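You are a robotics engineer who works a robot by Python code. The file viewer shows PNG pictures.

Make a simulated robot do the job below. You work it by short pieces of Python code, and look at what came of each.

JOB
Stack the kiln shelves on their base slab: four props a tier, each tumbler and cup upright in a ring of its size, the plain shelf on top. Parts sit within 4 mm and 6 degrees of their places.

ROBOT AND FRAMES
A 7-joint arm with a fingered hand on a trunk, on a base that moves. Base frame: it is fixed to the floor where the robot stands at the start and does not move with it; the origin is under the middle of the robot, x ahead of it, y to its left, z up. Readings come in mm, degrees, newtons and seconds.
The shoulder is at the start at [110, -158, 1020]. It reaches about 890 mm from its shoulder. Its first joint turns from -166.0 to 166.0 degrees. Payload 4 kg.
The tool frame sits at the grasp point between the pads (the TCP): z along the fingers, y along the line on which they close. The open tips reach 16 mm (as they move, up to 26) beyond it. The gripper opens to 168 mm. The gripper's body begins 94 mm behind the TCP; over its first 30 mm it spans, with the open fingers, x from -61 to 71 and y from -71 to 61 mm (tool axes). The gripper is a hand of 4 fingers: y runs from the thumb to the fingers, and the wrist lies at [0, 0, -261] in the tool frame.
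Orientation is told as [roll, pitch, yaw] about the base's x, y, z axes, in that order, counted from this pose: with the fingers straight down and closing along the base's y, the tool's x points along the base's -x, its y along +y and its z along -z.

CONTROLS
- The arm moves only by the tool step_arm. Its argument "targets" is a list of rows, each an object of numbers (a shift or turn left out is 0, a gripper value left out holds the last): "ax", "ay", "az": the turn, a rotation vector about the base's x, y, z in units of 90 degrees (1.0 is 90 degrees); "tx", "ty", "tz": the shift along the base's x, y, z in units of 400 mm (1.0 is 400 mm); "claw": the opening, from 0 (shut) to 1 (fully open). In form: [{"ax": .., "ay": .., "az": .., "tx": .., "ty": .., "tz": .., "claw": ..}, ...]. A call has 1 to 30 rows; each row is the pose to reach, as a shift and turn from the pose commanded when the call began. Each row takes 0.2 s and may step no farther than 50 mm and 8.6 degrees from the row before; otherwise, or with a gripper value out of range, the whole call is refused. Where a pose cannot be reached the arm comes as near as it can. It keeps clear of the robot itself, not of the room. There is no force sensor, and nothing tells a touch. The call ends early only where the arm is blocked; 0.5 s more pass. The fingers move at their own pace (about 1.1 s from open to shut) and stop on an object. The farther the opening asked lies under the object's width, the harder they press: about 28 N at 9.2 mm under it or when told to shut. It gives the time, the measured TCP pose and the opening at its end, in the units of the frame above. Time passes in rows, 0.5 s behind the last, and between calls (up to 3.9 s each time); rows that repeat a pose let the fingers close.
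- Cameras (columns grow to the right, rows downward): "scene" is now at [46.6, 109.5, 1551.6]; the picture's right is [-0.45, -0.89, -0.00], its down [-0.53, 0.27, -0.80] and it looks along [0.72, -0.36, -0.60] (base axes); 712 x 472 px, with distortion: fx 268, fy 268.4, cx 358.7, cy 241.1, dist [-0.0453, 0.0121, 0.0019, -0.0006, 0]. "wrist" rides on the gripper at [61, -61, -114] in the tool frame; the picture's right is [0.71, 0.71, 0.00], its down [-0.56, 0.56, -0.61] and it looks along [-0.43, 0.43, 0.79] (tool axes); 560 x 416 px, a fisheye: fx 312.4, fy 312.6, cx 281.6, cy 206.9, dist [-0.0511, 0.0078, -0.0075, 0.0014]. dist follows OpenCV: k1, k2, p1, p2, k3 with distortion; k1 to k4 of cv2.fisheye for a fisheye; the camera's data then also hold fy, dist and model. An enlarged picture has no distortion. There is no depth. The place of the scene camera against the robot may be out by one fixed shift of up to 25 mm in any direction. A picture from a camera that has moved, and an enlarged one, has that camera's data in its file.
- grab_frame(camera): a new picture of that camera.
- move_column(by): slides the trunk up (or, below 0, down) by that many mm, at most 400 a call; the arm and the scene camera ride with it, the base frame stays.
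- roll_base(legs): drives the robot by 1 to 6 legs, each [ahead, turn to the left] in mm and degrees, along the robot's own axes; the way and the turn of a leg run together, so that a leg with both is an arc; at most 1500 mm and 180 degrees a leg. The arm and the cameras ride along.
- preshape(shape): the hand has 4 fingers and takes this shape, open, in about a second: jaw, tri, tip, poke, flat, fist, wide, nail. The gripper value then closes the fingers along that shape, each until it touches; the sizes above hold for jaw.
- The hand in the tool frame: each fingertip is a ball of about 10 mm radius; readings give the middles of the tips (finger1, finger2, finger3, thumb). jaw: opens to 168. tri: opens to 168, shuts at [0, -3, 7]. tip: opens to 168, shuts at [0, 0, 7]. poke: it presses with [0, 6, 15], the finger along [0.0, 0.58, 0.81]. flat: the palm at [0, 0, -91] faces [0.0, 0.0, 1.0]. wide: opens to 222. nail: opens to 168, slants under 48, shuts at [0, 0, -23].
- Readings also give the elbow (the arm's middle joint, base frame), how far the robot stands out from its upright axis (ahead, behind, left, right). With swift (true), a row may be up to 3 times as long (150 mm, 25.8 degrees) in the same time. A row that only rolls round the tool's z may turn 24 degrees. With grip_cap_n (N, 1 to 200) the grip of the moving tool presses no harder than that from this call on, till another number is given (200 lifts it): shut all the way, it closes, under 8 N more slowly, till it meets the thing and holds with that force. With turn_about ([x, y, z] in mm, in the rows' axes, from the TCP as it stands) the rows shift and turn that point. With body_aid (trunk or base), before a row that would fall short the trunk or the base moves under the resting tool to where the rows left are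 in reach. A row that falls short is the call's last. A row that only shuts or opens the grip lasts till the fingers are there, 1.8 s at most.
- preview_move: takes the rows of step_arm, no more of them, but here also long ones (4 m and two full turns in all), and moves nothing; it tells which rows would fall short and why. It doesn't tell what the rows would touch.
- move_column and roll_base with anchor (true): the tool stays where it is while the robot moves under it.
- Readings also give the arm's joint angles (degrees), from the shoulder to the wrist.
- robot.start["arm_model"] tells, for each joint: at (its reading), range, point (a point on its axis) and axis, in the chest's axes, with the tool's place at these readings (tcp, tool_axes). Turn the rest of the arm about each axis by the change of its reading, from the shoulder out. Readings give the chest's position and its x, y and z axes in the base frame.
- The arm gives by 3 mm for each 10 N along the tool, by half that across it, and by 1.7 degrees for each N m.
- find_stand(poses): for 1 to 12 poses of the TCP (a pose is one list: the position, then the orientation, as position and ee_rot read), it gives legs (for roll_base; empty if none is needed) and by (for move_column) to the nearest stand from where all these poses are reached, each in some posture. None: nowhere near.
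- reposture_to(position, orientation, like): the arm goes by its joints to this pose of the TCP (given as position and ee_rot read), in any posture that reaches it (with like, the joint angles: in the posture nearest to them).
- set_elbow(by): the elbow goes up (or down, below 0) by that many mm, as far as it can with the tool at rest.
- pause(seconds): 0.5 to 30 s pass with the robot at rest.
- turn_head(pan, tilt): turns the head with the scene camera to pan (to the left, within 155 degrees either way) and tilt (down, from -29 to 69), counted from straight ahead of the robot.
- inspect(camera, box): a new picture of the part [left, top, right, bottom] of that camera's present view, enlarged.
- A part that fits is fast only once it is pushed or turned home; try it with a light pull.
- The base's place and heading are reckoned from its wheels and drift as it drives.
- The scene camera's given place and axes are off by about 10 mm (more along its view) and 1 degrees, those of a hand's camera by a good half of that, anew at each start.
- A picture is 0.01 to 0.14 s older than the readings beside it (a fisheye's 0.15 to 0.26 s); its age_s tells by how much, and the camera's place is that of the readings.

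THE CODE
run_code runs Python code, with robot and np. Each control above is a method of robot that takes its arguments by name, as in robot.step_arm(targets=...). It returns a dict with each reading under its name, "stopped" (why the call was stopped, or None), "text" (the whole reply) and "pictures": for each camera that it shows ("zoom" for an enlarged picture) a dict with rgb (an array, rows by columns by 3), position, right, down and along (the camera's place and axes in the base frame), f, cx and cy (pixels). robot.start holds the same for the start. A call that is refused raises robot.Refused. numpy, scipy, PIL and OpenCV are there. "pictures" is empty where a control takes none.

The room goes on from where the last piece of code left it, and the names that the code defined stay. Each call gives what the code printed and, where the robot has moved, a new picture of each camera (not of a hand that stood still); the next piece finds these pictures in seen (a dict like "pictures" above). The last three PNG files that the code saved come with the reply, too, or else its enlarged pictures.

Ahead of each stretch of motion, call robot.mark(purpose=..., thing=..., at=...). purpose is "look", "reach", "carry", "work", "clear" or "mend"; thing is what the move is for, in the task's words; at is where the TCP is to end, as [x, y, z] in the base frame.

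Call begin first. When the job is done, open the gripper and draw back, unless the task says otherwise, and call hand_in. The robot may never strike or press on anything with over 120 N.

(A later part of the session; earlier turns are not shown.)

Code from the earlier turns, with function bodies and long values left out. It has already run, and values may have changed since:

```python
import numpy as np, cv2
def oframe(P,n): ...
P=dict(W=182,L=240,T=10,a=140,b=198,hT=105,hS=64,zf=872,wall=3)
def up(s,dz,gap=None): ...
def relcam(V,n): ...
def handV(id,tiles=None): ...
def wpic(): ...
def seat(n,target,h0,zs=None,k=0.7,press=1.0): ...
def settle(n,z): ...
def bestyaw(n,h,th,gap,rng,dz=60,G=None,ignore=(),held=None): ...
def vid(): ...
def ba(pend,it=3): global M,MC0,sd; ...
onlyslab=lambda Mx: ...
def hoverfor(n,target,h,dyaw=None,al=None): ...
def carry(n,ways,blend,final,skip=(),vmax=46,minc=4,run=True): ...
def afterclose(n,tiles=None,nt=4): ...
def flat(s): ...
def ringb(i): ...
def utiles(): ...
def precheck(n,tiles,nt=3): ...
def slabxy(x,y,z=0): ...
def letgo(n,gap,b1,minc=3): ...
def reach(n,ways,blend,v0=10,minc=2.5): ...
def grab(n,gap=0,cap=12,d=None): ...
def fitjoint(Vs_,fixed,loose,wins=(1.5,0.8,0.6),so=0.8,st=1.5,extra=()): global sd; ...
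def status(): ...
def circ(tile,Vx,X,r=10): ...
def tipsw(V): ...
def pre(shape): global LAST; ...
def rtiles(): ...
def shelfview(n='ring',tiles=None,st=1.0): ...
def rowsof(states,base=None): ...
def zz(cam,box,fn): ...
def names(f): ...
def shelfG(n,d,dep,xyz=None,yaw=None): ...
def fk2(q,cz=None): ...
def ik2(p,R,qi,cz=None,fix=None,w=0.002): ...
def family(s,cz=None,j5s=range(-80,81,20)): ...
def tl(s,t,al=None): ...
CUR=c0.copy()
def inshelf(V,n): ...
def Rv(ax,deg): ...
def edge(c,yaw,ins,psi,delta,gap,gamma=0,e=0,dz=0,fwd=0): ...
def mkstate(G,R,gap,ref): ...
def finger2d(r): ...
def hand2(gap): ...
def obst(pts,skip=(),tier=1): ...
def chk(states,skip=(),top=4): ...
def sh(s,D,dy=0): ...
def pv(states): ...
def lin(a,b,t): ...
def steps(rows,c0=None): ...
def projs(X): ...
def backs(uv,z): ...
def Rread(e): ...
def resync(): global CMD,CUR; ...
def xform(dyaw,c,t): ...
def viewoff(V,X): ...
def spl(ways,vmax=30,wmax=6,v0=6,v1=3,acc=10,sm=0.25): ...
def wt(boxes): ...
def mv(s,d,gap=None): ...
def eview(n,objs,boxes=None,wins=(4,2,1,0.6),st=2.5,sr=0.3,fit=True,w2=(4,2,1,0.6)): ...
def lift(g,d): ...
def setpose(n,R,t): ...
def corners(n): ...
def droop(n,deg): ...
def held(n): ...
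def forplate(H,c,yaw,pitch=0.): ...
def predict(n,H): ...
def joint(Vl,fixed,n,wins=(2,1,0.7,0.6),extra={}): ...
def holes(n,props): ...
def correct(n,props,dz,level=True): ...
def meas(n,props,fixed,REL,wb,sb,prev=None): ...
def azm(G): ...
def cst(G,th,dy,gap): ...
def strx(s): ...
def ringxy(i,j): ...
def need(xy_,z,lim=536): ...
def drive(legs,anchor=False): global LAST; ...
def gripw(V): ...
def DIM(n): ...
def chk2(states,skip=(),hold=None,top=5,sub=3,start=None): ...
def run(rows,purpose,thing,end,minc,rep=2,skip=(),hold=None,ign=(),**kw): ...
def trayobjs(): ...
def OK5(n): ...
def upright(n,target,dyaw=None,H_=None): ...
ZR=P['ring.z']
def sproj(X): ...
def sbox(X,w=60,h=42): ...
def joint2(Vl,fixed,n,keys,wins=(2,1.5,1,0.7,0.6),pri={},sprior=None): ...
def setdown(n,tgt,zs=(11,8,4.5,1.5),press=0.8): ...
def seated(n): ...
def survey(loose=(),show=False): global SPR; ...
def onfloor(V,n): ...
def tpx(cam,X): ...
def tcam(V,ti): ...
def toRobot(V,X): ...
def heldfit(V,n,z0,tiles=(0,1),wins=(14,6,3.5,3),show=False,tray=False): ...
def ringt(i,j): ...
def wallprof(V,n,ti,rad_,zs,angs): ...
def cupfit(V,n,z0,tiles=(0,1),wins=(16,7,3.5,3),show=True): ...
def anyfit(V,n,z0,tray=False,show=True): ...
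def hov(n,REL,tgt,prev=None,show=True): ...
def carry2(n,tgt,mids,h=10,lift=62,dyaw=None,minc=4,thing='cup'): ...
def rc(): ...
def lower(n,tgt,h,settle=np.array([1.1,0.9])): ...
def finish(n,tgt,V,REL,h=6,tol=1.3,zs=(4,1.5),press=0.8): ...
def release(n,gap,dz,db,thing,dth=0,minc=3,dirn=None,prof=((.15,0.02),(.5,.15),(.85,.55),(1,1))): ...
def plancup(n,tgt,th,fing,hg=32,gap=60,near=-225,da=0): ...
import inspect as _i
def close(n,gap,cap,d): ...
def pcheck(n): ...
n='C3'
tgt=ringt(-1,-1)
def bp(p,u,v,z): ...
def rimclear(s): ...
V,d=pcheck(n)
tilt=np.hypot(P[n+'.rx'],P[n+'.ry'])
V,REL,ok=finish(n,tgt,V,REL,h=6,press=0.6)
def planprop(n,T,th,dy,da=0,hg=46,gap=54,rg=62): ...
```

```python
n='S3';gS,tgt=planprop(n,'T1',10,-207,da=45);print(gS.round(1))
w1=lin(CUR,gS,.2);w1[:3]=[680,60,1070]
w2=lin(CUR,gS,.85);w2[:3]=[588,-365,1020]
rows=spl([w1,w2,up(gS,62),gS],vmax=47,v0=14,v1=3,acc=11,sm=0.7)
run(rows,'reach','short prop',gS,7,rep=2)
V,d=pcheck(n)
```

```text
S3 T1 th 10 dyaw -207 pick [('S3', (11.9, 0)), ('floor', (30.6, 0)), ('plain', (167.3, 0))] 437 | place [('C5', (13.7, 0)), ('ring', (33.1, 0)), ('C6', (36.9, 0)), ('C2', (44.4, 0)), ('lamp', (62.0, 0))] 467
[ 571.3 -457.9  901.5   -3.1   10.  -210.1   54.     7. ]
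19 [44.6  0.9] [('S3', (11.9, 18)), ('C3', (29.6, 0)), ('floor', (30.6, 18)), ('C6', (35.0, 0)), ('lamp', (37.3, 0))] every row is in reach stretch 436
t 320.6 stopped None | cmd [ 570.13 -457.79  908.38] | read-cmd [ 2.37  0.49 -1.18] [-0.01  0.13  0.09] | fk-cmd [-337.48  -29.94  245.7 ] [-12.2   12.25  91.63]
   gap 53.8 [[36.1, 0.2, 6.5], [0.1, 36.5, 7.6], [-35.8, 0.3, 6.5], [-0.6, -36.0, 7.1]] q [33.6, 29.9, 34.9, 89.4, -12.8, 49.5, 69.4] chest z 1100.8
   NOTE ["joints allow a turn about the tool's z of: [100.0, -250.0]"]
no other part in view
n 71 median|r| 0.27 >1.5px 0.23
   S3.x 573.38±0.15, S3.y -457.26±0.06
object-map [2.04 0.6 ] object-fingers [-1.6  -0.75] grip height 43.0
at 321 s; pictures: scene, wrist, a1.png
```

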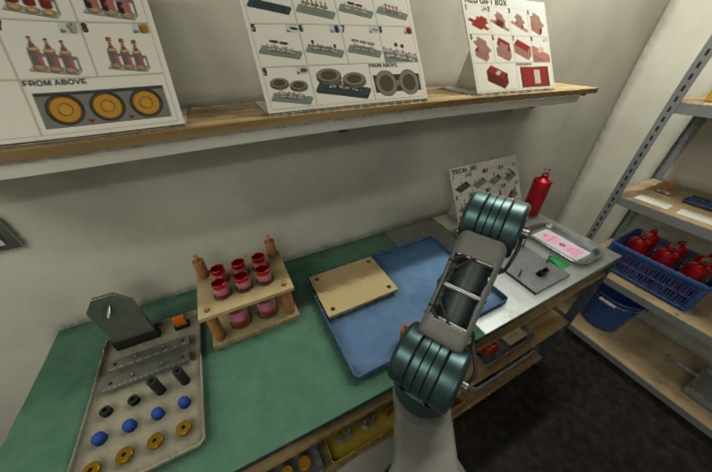

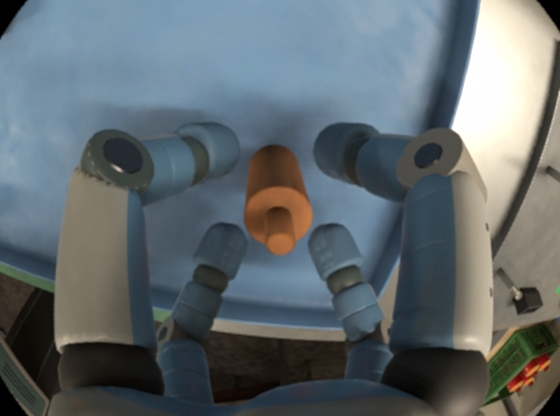

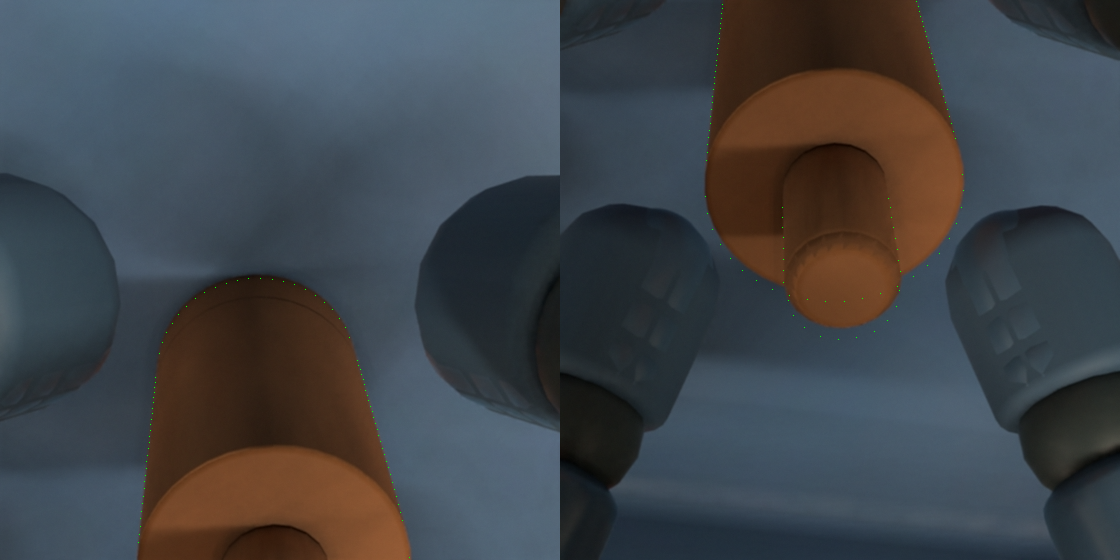

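```python
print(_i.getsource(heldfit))
V,REL=close(n,0,12,d*0.8)
```

```text
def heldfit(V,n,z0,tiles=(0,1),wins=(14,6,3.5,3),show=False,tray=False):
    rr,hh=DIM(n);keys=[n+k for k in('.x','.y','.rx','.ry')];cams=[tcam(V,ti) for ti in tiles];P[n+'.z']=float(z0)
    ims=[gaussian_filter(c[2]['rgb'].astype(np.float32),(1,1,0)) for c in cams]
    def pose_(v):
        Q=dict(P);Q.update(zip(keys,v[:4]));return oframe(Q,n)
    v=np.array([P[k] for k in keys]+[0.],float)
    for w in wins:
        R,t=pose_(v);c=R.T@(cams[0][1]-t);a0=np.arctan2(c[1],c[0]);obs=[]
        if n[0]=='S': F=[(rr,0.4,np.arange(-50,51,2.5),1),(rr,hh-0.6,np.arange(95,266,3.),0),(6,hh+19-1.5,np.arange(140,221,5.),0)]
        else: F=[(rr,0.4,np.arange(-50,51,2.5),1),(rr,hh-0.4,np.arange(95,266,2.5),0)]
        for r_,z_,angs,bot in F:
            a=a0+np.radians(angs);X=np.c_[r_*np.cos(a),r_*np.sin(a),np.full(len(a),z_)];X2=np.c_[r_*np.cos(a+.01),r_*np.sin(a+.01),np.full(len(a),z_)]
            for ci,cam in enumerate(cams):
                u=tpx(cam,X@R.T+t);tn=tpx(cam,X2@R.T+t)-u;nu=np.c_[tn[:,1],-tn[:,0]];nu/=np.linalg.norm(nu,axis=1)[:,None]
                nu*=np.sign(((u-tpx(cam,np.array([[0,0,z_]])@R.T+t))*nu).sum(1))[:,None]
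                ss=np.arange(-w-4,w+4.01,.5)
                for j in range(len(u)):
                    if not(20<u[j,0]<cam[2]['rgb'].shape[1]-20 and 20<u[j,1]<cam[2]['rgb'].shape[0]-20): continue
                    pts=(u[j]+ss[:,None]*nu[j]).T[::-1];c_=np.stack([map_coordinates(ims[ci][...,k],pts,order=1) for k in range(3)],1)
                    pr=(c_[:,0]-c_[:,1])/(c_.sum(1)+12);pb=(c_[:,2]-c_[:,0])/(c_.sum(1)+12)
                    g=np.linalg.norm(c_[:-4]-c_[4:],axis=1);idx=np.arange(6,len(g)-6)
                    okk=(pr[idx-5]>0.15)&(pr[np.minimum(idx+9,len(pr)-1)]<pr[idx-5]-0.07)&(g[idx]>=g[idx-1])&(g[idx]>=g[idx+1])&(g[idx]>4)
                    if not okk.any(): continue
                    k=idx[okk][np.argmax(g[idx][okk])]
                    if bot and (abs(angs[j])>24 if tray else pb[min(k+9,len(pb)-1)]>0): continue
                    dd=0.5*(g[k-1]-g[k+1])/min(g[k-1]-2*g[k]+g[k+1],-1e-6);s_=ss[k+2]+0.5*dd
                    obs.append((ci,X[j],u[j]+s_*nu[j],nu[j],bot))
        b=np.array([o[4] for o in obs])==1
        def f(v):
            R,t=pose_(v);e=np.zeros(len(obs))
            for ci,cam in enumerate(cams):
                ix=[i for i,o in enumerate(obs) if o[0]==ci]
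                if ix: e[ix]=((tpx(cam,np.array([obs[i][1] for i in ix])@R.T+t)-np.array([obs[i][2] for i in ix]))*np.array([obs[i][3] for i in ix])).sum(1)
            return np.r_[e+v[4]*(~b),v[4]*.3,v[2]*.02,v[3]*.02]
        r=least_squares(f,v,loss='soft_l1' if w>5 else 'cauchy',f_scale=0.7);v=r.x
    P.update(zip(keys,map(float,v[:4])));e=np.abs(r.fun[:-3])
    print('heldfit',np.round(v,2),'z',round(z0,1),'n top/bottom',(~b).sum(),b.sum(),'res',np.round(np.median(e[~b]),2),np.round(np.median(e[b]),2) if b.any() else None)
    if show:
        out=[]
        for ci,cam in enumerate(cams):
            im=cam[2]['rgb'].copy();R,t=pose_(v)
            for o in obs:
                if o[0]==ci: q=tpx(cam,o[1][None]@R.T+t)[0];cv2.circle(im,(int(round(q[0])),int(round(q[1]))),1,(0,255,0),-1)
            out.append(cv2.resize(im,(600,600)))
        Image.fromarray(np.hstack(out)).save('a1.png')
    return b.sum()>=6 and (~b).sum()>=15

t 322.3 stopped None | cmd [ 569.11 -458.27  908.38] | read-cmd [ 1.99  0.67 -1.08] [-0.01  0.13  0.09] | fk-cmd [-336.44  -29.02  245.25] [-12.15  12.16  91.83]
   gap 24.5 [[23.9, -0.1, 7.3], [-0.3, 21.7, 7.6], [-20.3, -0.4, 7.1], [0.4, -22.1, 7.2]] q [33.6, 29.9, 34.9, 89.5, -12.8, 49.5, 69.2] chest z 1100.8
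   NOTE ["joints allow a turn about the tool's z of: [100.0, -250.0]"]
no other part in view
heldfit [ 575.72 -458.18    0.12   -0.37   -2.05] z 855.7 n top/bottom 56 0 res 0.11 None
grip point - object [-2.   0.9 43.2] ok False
at 322 s; pictures: scene, wrist, a1.png
```

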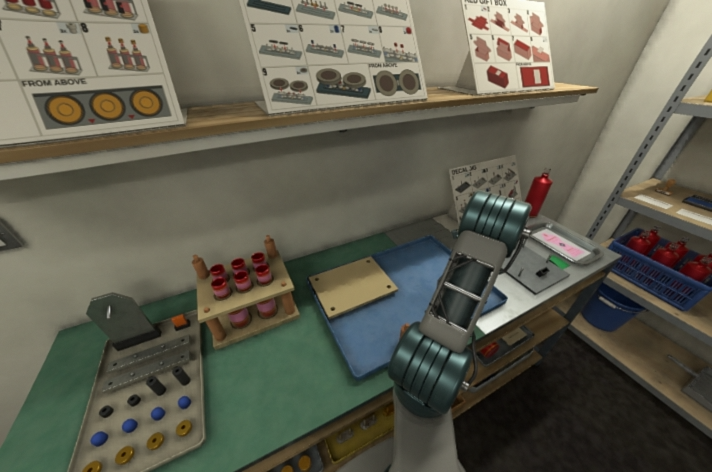

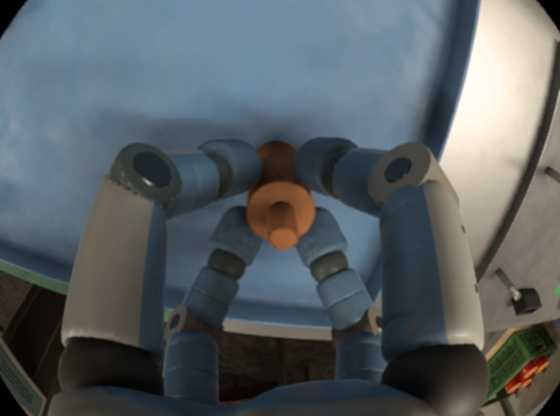

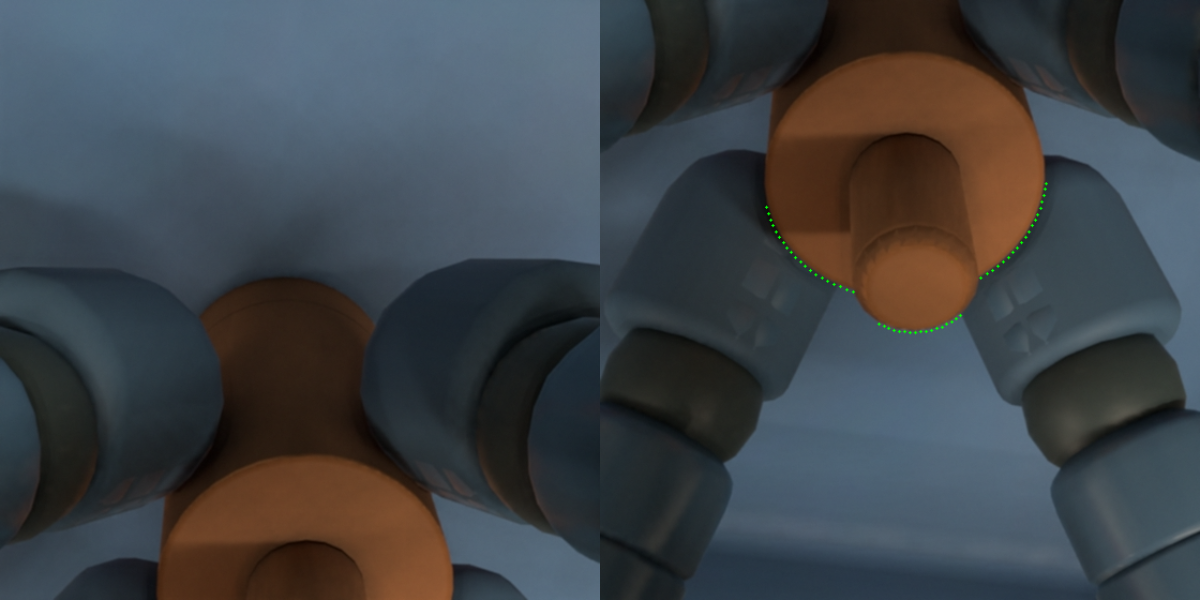

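```python
for z0 in (854.5,853.5,852.5):
    P.update({n+'.x':574.,n+'.y':-458.,n+'.rx':0.,n+'.ry':0.});heldfit(V,n,z0,tray=True,show=True,wins=(18,8,3.5,3))
```

```text
heldfit [ 575.14 -458.42    0.12   -0.46   -0.91] z 854.5 n top/bottom 56 2 res 0.14 1.93
heldfit [ 574.68 -458.62    0.12   -0.55    0.1 ] z 853.5 n top/bottom 56 3 res 0.18 0.23
heldfit [ 574.36 -458.68    0.23   -0.72    1.35] z 852.5 n top/bottom 56 3 res 0.12 0.15
at 322 s; pictures: a1.png
```

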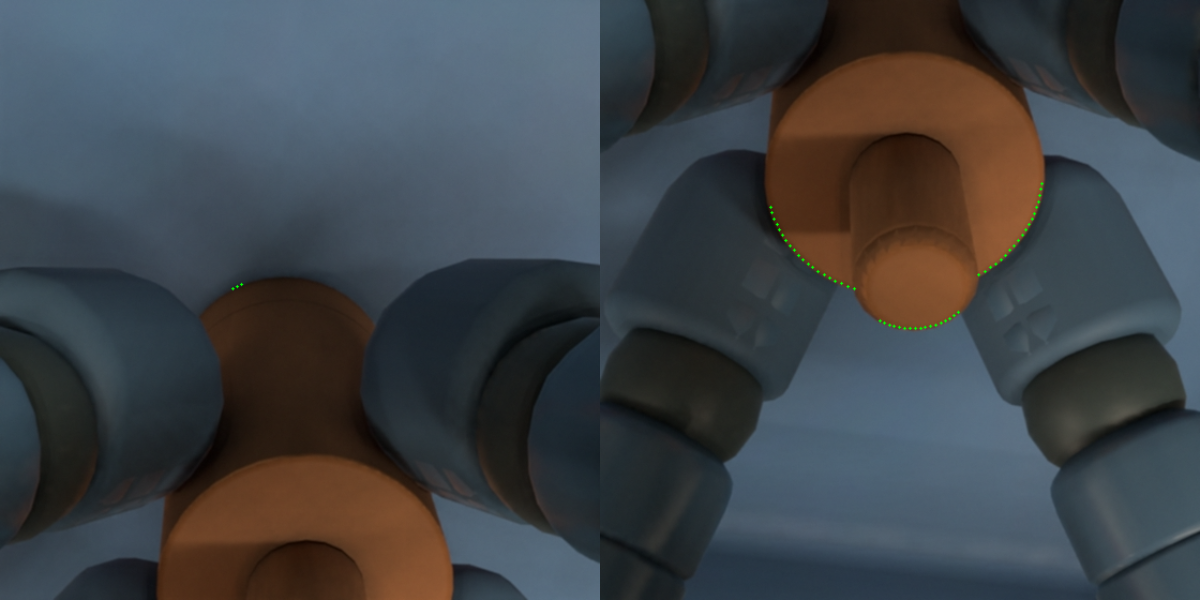

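```python
P.update({n+'.x':574.,n+'.y':-458.,n+'.rx':0.,n+'.ry':0.});heldfit(V,n,853.6,tray=True,wins=(18,8,3.5,3));REL=relcam(V,n)
P[n+'.z']=855.5;P[n+'.x']-=2.5
carry2(n,tgt,[(.2,[580,-350,1020]),(.8,[630,190,1085]),(.97,lambda hv:hv[:3]+[-12,-12,22])],h=15,lift=60,minc=7,thing='short prop')
V,REL=hov(n,REL,tgt)
```

```text
heldfit [ 574.71 -458.61    0.12   -0.53   -0.02] z 853.6 n top/bottom 56 3 res 0.15 0.27
23 [45.7  2.4] [('~T1', (11.7, 22)), ('~ring', (15.0, 22)), ('C5', (22.8, 22)), ('~C5', (27.8, 22)), ('floor', (36.4, 0))] every row is in reach stretch 461
t 327.9 stopped None | cmd [ 695.66  306.71 1055.75] | read-cmd [ 0.64 -0.11 -1.85] [-0.01  0.11  0.11] | fk-cmd [-108.41 -357.13  212.81] [-28.19   5.59  85.19]
   gap 25.0 [[24.4, -0.3, 5.6], [-0.3, 21.7, 7.6], [-20.3, -0.4, 7.1], [0.2, -20.8, 6.4]] q [-32.9, 8.7, 19.7, 82.1, -0.9, 68.8, 115.2] chest z 1100.8
   NOTE ["joints allow a turn about the tool's z of: [60.0, -290.0]"]
n 382 median|r| 0.44 >1.5px 0.24
   vw133.tx -0.20±0.24, vw133.ty -0.30±0.16, vw133.tz 0.39±0.18, vw133.rx 0.04±0.05, vw133.ry 0.09±0.06, vw133.rz -0.51±0.04
heldfit [699.89 306.9    1.26  -1.59   1.8 ] z 1001.7 n top/bottom 55 41 res 0.14 0.09
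offset from target [ 1.79 -0.85 13.86] tilt 1.3 -1.6 ok True
at 328 s; pictures: scene, wrist, a1.png
```

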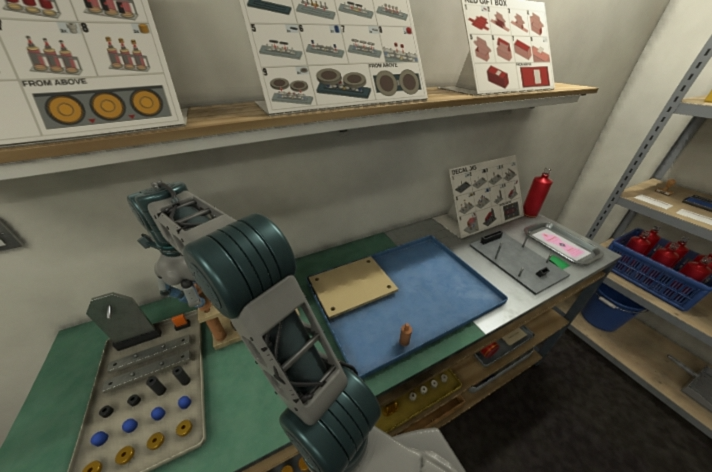

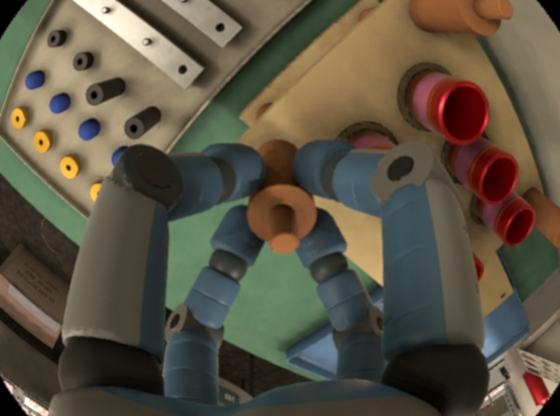

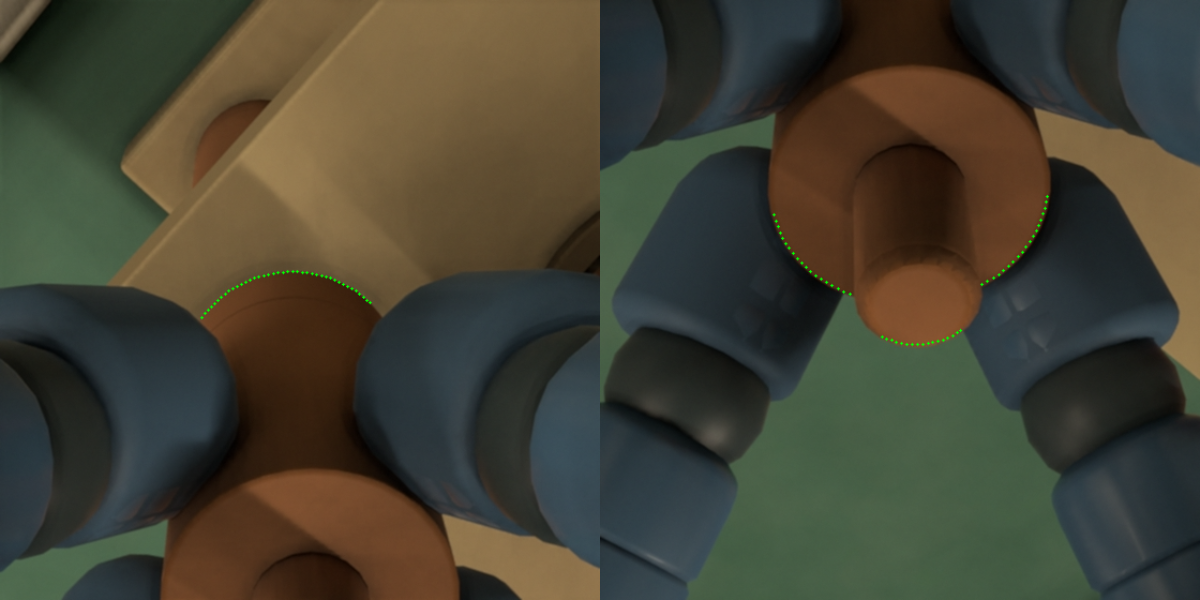

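```python
heldfit(V,n,P[n+'.z']+1.0);REL=relcam(V,n);print((oframe(P,n)[1]-tgt).round(2))
V,REL,ok=finish(n,tgt,V,REL,h=10,tol=0.8,zs=(6.5,3.5,1),press=0.6);print(ok,CUR.round(1))
```

```text
heldfit [700.06 307.11   1.05  -1.43   0.48] z 1002.7 n top/bottom 55 41 res 0.19 0.07
[ 1.96 -0.64 14.86]
change [-1.08  0.88  0.06 -1.72 -1.75  0.02]
t 329.0 stopped None | cmd [ 694.75  307.72 1050.98] | read-cmd [ 1.95 -1.22 -0.28] [-0.1  -0.17  0.26] | fk-cmd [-104.44 -357.66  217.39] [-25.16   6.32  85.77]
   gap 25.0 [[24.4, -0.3, 5.6], [-0.3, 21.7, 7.6], [-20.3, -0.4, 7.1], [0.2, -20.8, 6.4]] q [-33.2, 8.1, 21.6, 80.2, 0.9, 70.3, 114.0] chest z 1100.8
   NOTE ["joints allow a turn about the tool's z of: [60.0, -290.0]"]
n 389 median|r| 0.48 >1.5px 0.21
   vw134.tx -0.87±0.24, vw134.ty 0.43±0.15, vw134.tz -0.89±0.17, vw134.rx -0.08±0.05, vw134.ry 0.20±0.06, vw134.rz 0.03±0.04
heldfit [699.21 307.07  -0.17  -0.29   0.51] z 997.7 n top/bottom 55 41 res 0.17 0.16
offset from target [ 1.11 -0.68  9.88] tilt -0.2 -0.3 ok True
change [-0.71  0.44  0.02  2.16 -0.17 -0.02]
t 330.8 stopped None | cmd [ 694.07  308.14 1040.53] | read-cmd [2.13 1.66 0.07] [ 0.01 -0.14  0.1 ] | fk-cmd [ -98.53 -357.49  220.43] [-24.5    5.79  85.97]
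   gap 25.5 [[22.8, 0.3, 5.1], [-0.1, 21.9, 6.5], [-20.3, -0.4, 7.1], [0.2, -20.8, 6.4]] q [-33.1, 8.3, 22.2, 81.2, -0.2, 69.0, 115.0] chest z 1100.8
   NOTE ["joints allow a turn about the tool's z of: [60.0, -290.0]"]
n 441 median|r| 0.39 >1.5px 0.22
   vw135.tx -0.81±0.24, vw135.ty 0.85±0.15, vw135.tz -0.52±0.20, vw135.rx -0.07±0.05, vw135.ry 0.16±0.06, vw135.rz -0.05±0.04
heldfit [699.04 308.27  -0.49  -0.72   1.01] z 987.1 n top/bottom 56 41 res 0.13 0.31
offset from target [ 0.94  0.52 -0.76] tilt -0.5 -0.7 ok True
True [ 694.9  308.6 1033.6   29.1    7.6 -177.5    0.     7. ]
at 331 s; pictures: scene, wrist, a1.png
```

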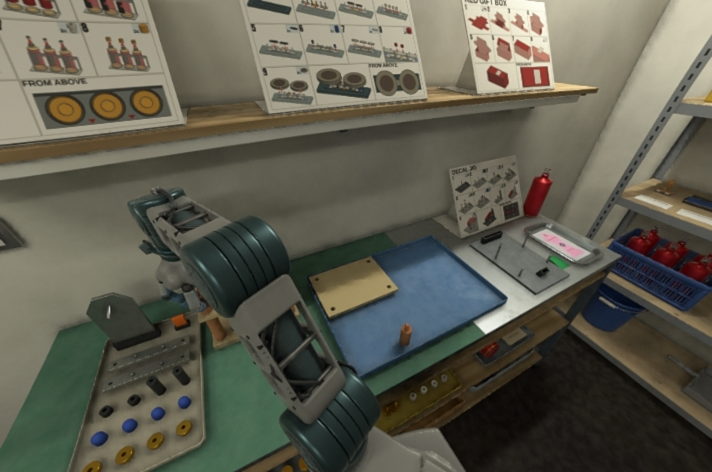

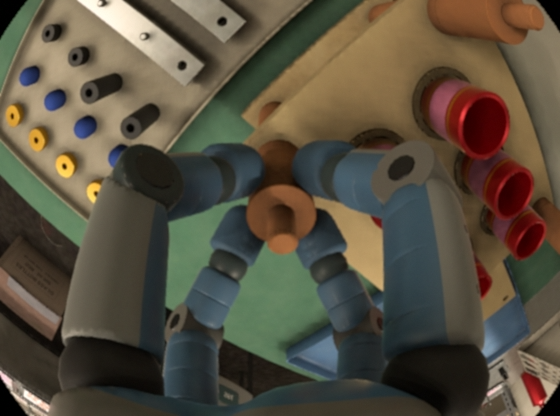

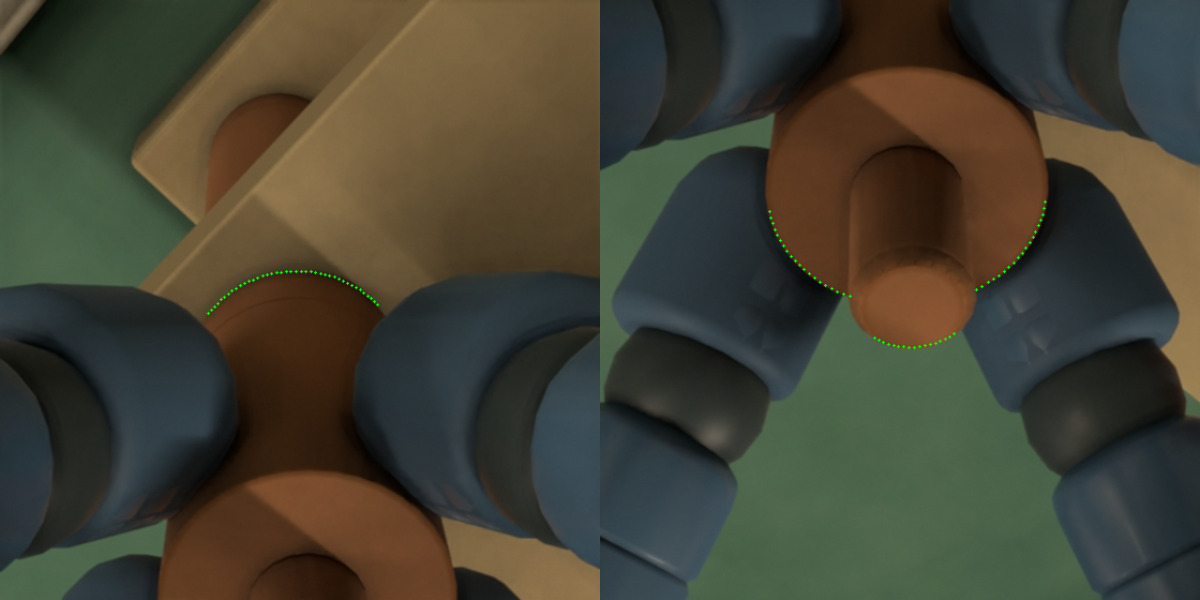

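```python
r=release(n,62,56,16,'short prop',dirn=CUR[3],minc=5)
print(CUR.round(1))
n='S1'
for th,da in((10,0),(10,30),(6,30),(10,45),(5,0)):
    gS,tgt=planprop(n,'T2',th,-186,da=da);print(gS.round(1),pv(np.array([up(gS,60),gS])))
```

```text
[('S3', (11.6, 2)), ('C5', (16.8, 0)), ('ring', (33.6, 0)), ('T1', (39.7, 0)), ('C6', (39.9, 0))] [20.6  0. ] every row is in reach
t 333.0 stopped None | cmd [ 680.09  300.36 1096.53] | read-cmd [ 1.01  0.74 -1.23] [-0.09 -0.15  0.08] | fk-cmd [-130.59 -363.87  204.95] [-29.06   9.5   83.11]
   gap 61.2 [[41.4, -0.2, 6.7], [-0.2, 39.6, 6.3], [-39.7, 0.5, 7.3], [0.5, -41.2, 7.1]] q [-32.8, 7.9, 17.5, 76.8, -0.4, 78.0, 115.2] chest z 1100.8
   NOTE ["joints allow a turn about the tool's z of: [50.0, -290.0]"]
[ 680.9  300.8 1089.6   29.1    7.6 -177.5   62.     7. ]
S1 T2 th 10 dyaw -186 pick [('S1', (11.7, 0)), ('floor', (29.9, 0)), ('plain', (119.7, 0))] 196 | place [('C3', (14.2, 0)), ('ring', (33.3, 0)), ('C6', (38.8, 0)), ('C4', (44.8, 0)), ('lamp', (56.6, 0))] 416
[ 481.3 -172.2  901.5  -28.5   10.  -214.5   54.     7. ] every row is in reach
S1 T2 th 10 dyaw -186 pick [('S1', (11.7, 0)), ('floor', (29.9, 0)), ('plain', (110.8, 0))] 202 | place [('C3', (14.2, 0)), ('ring', (33.3, 0)), ('C6', (38.8, 0)), ('C4', (44.8, 0)), ('lamp', (56.6, 0))] 416
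[ 481.3 -172.2  901.5    1.5   10.  -184.5   54.     7. ] every row is in reach
S1 T2 th 6 dyaw -186 pick [('S1', (12.1, 0)), ('floor', (32.5, 0)), ('plain', (108.4, 0))] 216 | place [('C3', (13.6, 0)), ('ring', (36.1, 0)), ('C6', (38.0, 0)), ('lamp', (40.1, 0)), ('C4', (42.2, 0))] 433
[ 481.3 -172.2  901.5    1.5    6.  -184.5   54.     7. ] every row is in reach
S1 T2 th 10 dyaw -186 pick [('S1', (11.7, 0)), ('floor', (29.9, 0)), ('plain', (110.7, 0))] 208 | place [('C3', (14.2, 0)), ('ring', (33.3, 0)), ('C6', (38.8, 0)), ('C4', (44.8, 0)), ('lamp', (56.6, 0))] 416
[ 481.3 -172.2  901.5   16.5   10.  -169.5   54.     7. ] every row is in reach
S1 T2 th 5 dyaw -186 pick [('S1', (12.2, 0)), ('floor', (33.1, 0)), ('plain', (117.0, 0))] 217 | place [('C3', (13.5, 0)), ('lamp', (36.2, 0)), ('ring', (36.7, 0)), ('C6', (37.8, 0)), ('C4', (41.6, 0))] 437
[ 481.3 -172.2  901.5  -28.5    5.  -214.5   54.     7. ] every row is in reach
at 333 s; pictures: scene, wrist
```

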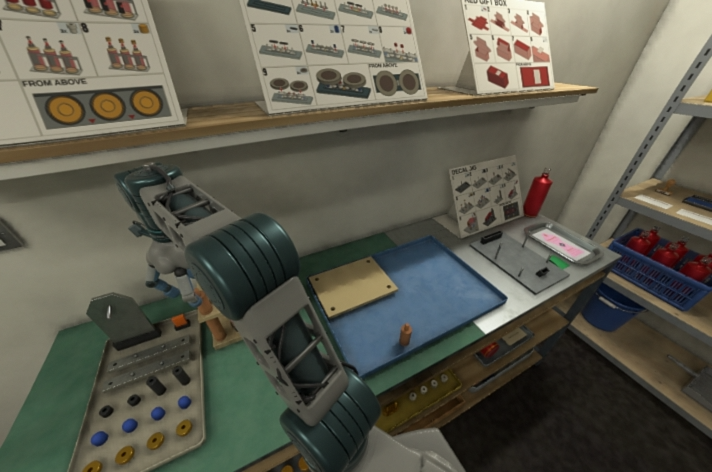

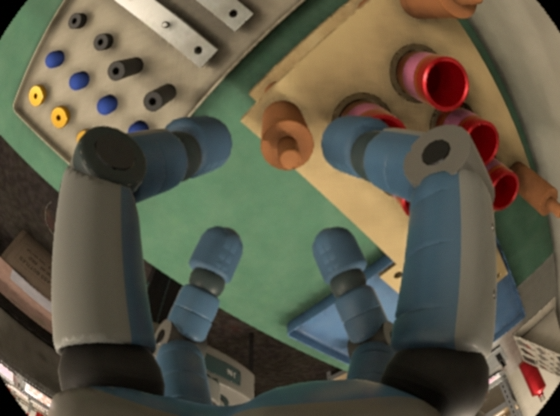

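```python
gS,tgt=planprop(n,'T2',9,-186,da=35)
w1=lin(CUR,gS,.25);w1[:3]=[610,215,1090]
w2=lin(CUR,gS,.85);w2[:3]=[505,-100,1015]
rows=spl([w1,w2,up(gS,62),gS],vmax=47,v0=14,v1=3,acc=11,sm=0.7)
run(rows,'reach','short prop',gS,7,rep=2)
V,d=pcheck(n)
```

```text
S1 T2 th 9 dyaw -186 pick [('S1', (11.8, 0)), ('floor', (30.5, 0)), ('plain', (109.8, 0))] 207 | place [('C3', (14.2, 0)), ('ring', (34.0, 0)), ('C6', (38.6, 0)), ('C4', (44.1, 0)), ('lamp', (52.3, 0))] 420
16 [46.4  0.4] [('S1', (11.8, 14)), ('S3', (21.5, 0)), ('floor', (30.5, 15)), ('C5', (54.7, 0)), ('lamp', (63.3, 0))] every row is in reach stretch 460
t 336.7 stopped None | cmd [ 480.24 -172.31  908.4 ] | read-cmd [ 1.56  0.51 -2.1 ] [ 0.15 -0.15  0.06] | fk-cmd [-95.15 -60.91 145.33] [-18.53  -3.24  90.47]
   gap 54.9 [[35.6, 0.4, 6.3], [-0.4, 37.3, 7.1], [-36.0, 0.0, 7.1], [0.0, -37.0, 6.9]] q [3.1, 60.1, -6.0, 147.8, -10.2, 34.4, 35.0] chest z 1100.8
   NOTE ["joints allow a turn about the tool's z of: [140.0, -200.0]"]
n 120 median|r| 0.25 >1.5px 0.0
   vw136.tx -2.00±0.81, vw136.ty -0.90±0.95, vw136.tz 0.94±1.03, vw136.rx -0.09±0.15, vw136.ry 0.10±0.17, vw136.rz 0.05±0.11
n 74 median|r| 0.25 >1.5px 0.15
   S1.x 481.08±0.07, S1.y -172.28±0.09
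object-map [-0.25 -0.09] object-fingers [-0.59  0.49] grip height 43.6
at 337 s; pictures: scene, wrist, a1.png
```

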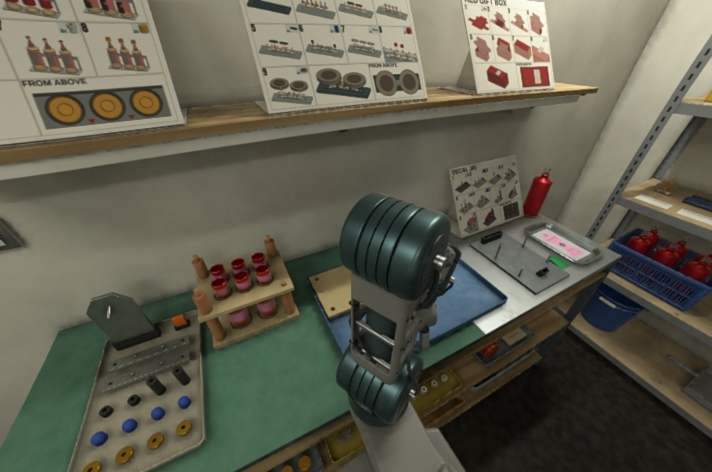

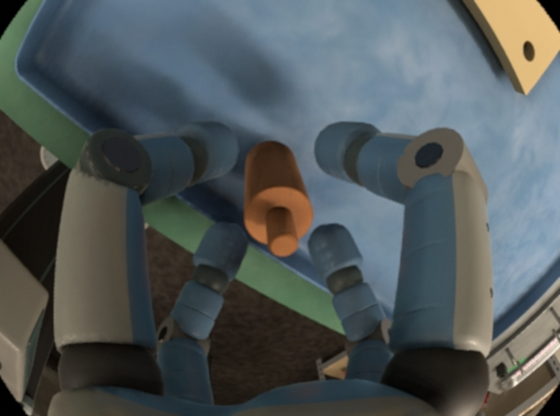

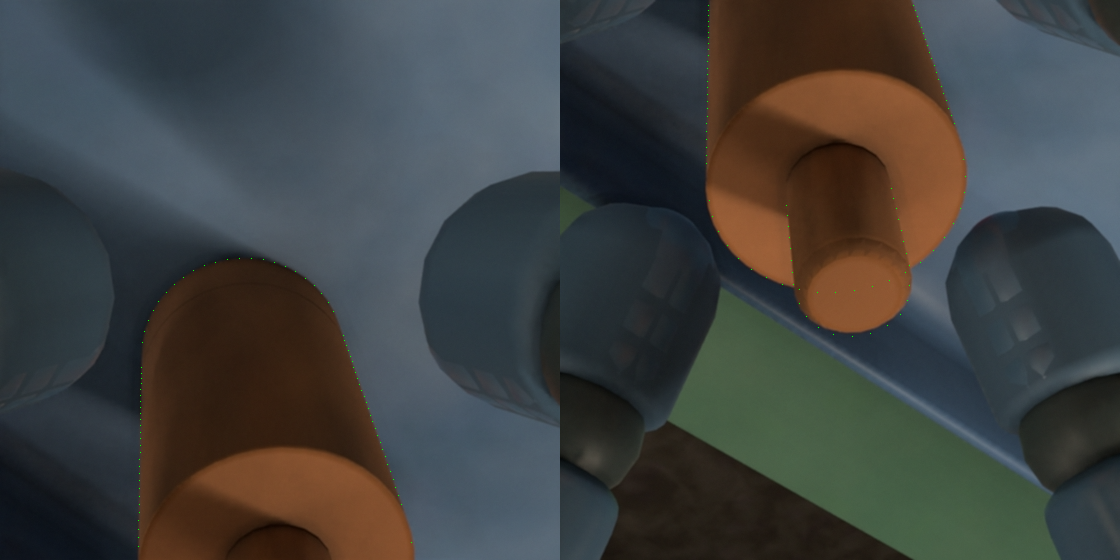

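```python
V,REL=close(n,0,12,d)
```

```text
t 338.6 stopped None | cmd [ 480.24 -172.31  908.4 ] | read-cmd [ 1.76  0.61 -2.2 ] [ 0.15 -0.05 -0.04] | fk-cmd [-94.85 -60.67 145.16] [-18.48  -3.22  90.38]
   gap 28.1 [[24.6, 0.6, 6.6], [0.2, 22.2, 6.1], [-19.7, 0.1, 6.6], [-0.3, -21.6, 6.5]] q [3.0, 60.1, -6.0, 147.8, -10.1, 34.4, 35.1] chest z 1100.7
   NOTE ["joints allow a turn about the tool's z of: [140.0, -200.0]"]
n 119 median|r| 0.21 >1.5px 0.0
   vw137.tx -2.01±0.73, vw137.ty -1.01±0.85, vw137.tz 0.42±0.90, vw137.rx -0.16±0.14, vw137.ry 0.11±0.16, vw137.rz 0.04±0.11
heldfit [ 484.56 -172.01    1.42   -1.58   -1.17] z 855.7 n top/bottom 56 18 res 0.41 0.1
heldfit [ 484.62 -171.92    1.34   -1.52   -1.69] z 856.0 n top/bottom 56 18 res 0.43 0.1
grip point - object [-2.8 -0.8 42.3] ok True
at 339 s; pictures: scene, wrist, a1.png
```

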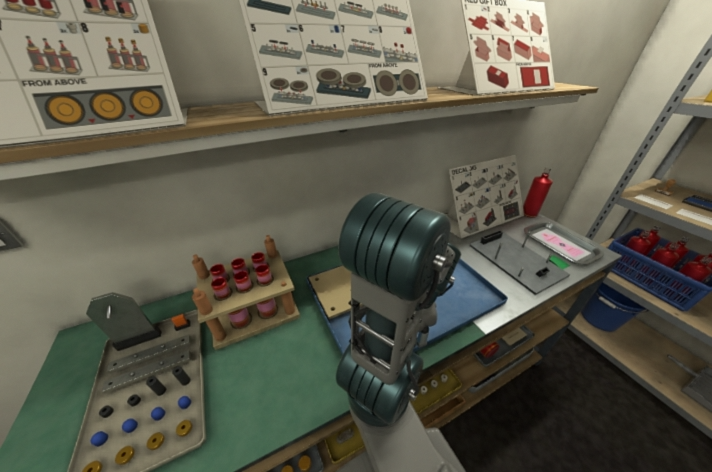

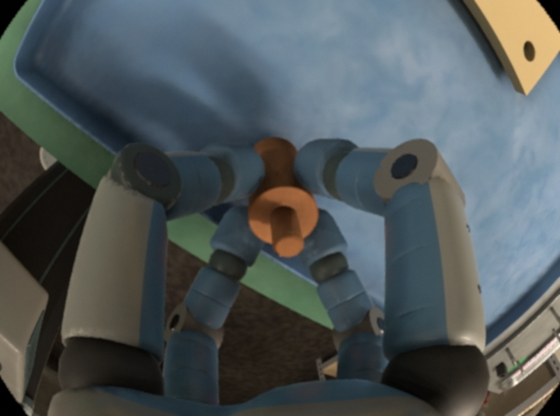

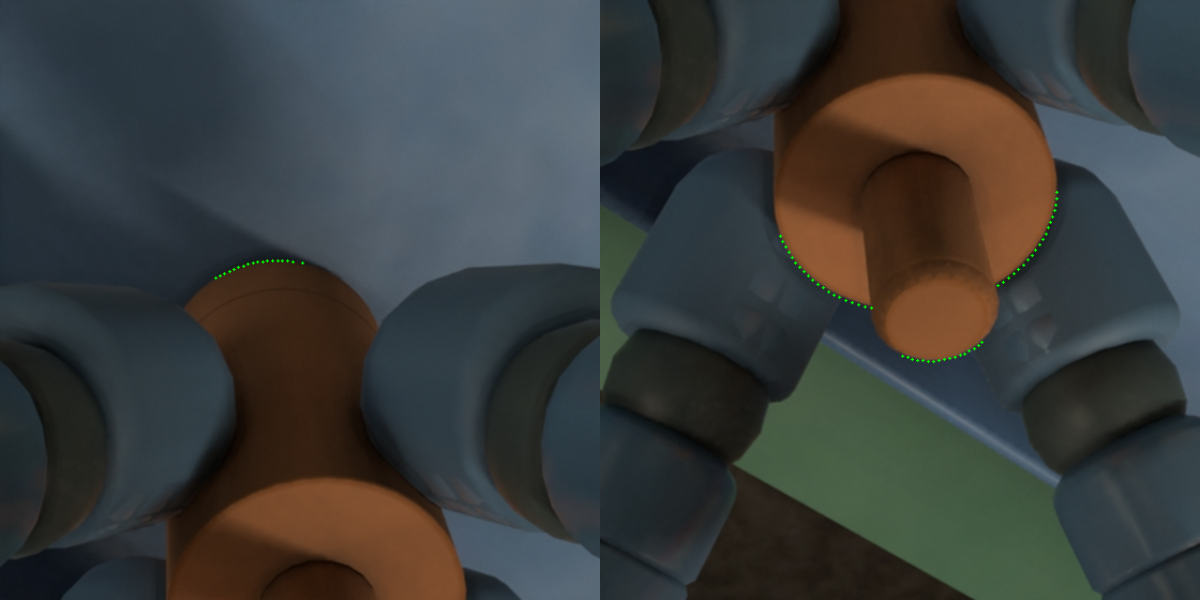

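```python
heldfit(V,n,855.2,tray=True);REL=relcam(V,n)
carry2(n,tgt,[(.3,[525,-100,1020]),(.8,[640,45,1080]),(.97,lambda hv:hv[:3]+[-14,-10,18])],h=15,lift=55,minc=7,thing='short prop')
V,REL=hov(n,REL,tgt)
```

```text
heldfit [ 484.47 -172.13    1.54   -1.66   -0.49] z 855.2 n top/bottom 56 18 res 0.37 0.09
14 [44.8  0.6] [('~T2', (11.7, 13)), ('~ring', (15.0, 13)), ('C3', (23.1, 13)), ('~C3', (26.6, 13)), ('floor', (36.2, 0))] every row is in reach stretch 419
t 341.9 stopped None | cmd [ 706.9   105.27 1056.13] | read-cmd [ 1.6   0.13 -2.23] [ 0.08 -0.02 -0.27] | fk-cmd [-199.57 -240.67  200.23] [-18.37  16.09  85.85]
   gap 27.8 [[23.9, 0.0, 6.4], [-0.4, 21.1, 6.9], [-19.0, -0.1, 6.2], [0.3, -20.7, 5.6]] q [-34.6, 36.6, 13.9, 89.8, 0.4, 69.0, 85.8] chest z 1100.5
   NOTE ["joints allow a turn about the tool's z of: [90.0, -260.0]"]
n 626 median|r| 0.73 >1.5px 0.23
   vw138.tx -1.19±0.19, vw138.ty -0.38±0.18, vw138.tz -0.96±0.10, vw138.rx -0.05±0.06, vw138.ry 0.01±0.06, vw138.rz 0.01±0.03
heldfit [711.61 104.45  -0.08  -1.01   0.24] z 1004.0 n top/bottom 56 41 res 0.32 0.09
offset from target [ 1.95  0.24 16.13] tilt -0.1 -1.0 ok True
at 342 s; pictures: scene, wrist, a1.png
```

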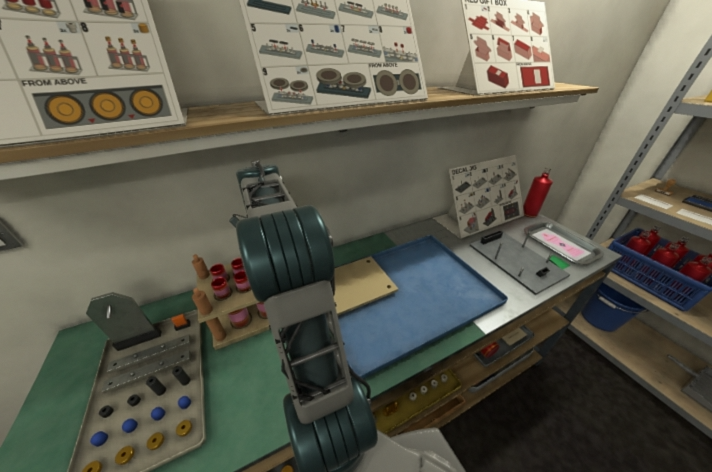

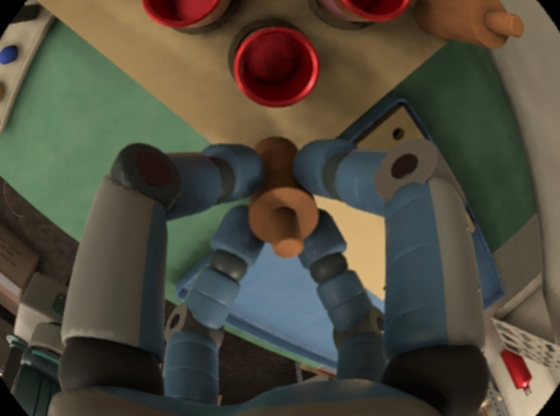

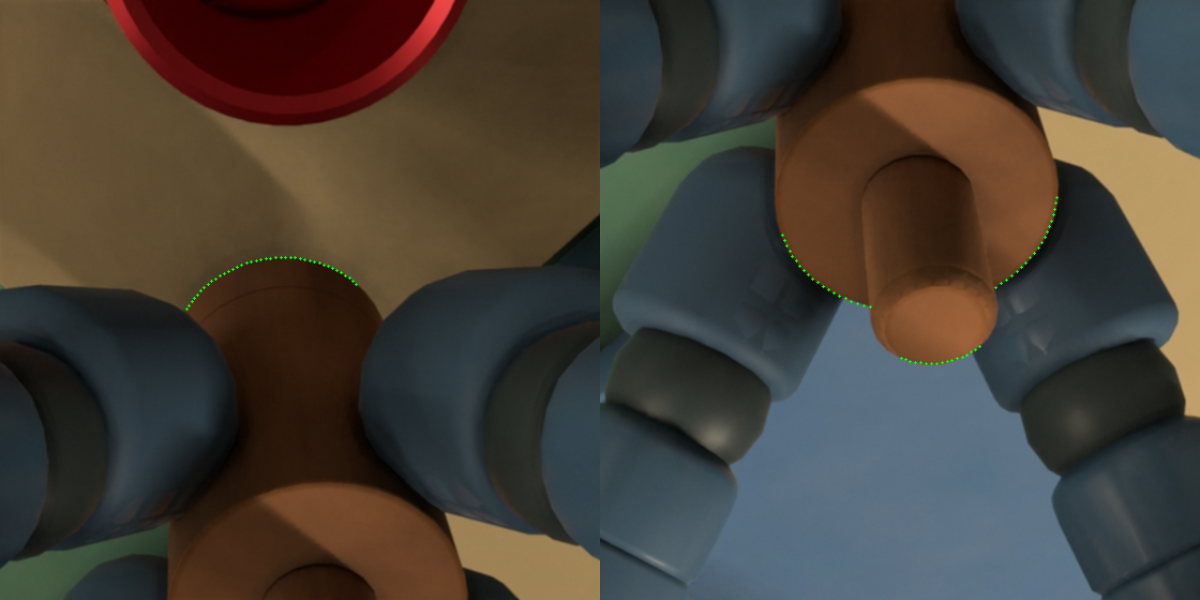

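```python
V,REL,ok=finish(n,tgt,V,REL,h=10,tol=0.8,zs=(6.5,3.5,1),press=0.6);print(ok,CUR.round(1))
```

```text
change [-0.85 -0.76  0.06  0.77 -1.01 -0.  ]
t 342.9 stopped None | cmd [ 706.18  104.5  1050.08] | read-cmd [ 2.42  0.9  -1.68] [ 0.22 -0.12 -0.24] | fk-cmd [-198.14 -243.88  202.8 ] [-16.98  15.56  85.89]
   gap 27.8 [[23.9, 0.0, 6.4], [-0.4, 21.1, 6.9], [-19.0, -0.1, 6.2], [0.3, -20.7, 5.6]] q [-34.2, 36.7, 14.6, 89.9, -0.5, 68.9, 86.4] chest z 1100.5
   NOTE ["joints allow a turn about the tool's z of: [90.0, -270.0]"]
n 598 median|r| 0.66 >1.5px 0.21
   vw139.tx -1.69±0.18, vw139.ty -0.30±0.16, vw139.tz 0.83±0.09, vw139.rx -0.07±0.05, vw139.ry 0.09±0.06, vw139.rz 0.06±0.03
heldfit [711.08 104.16   0.33  -0.35   0.27] z 998.6 n top/bottom 56 41 res 0.32 0.09
offset from target [ 1.42 -0.05 10.72] tilt 0.3 -0.3 ok True
change [-0.94  0.3   0.02 -3.11 -0.34  0.02]
t 344.6 stopped None | cmd [ 705.29  104.83 1038.79] | read-cmd [ 2.31 -0.83  0.31] [ 0.06 -0.5  -0.19] | fk-cmd [-190.46 -240.63  204.95] [-15.49  14.14  86.55]
   gap 27.4 [[23.9, 0.0, 6.4], [-0.4, 21.1, 6.9], [-19.0, -0.1, 6.2], [0.3, -20.7, 5.6]] q [-34.7, 36.8, 15.0, 91.5, 0.8, 67.2, 85.4] chest z 1100.5
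   NOTE ["joints allow a turn about the tool's z of: [90.0, -270.0]"]
n 548 median|r| 0.75 >1.5px 0.25
   vw140.tx -1.20±0.16, vw140.ty -0.81±0.16, vw140.tz -0.18±0.09, vw140.rx -0.04±0.06, vw140.ry 0.02±0.06, vw140.rz 0.05±0.03
heldfit [709.44 103.36  -0.35  -0.31   0.35] z 987.4 n top/bottom 56 38 res 0.27 0.12
offset from target [-0.23 -0.85 -0.43] tilt -0.3 -0.3 ok True
True [ 706.   104.8 1031.8   -2.3    5.9 -175.4    0.     7. ]
at 345 s; pictures: scene, wrist, a1.png
```

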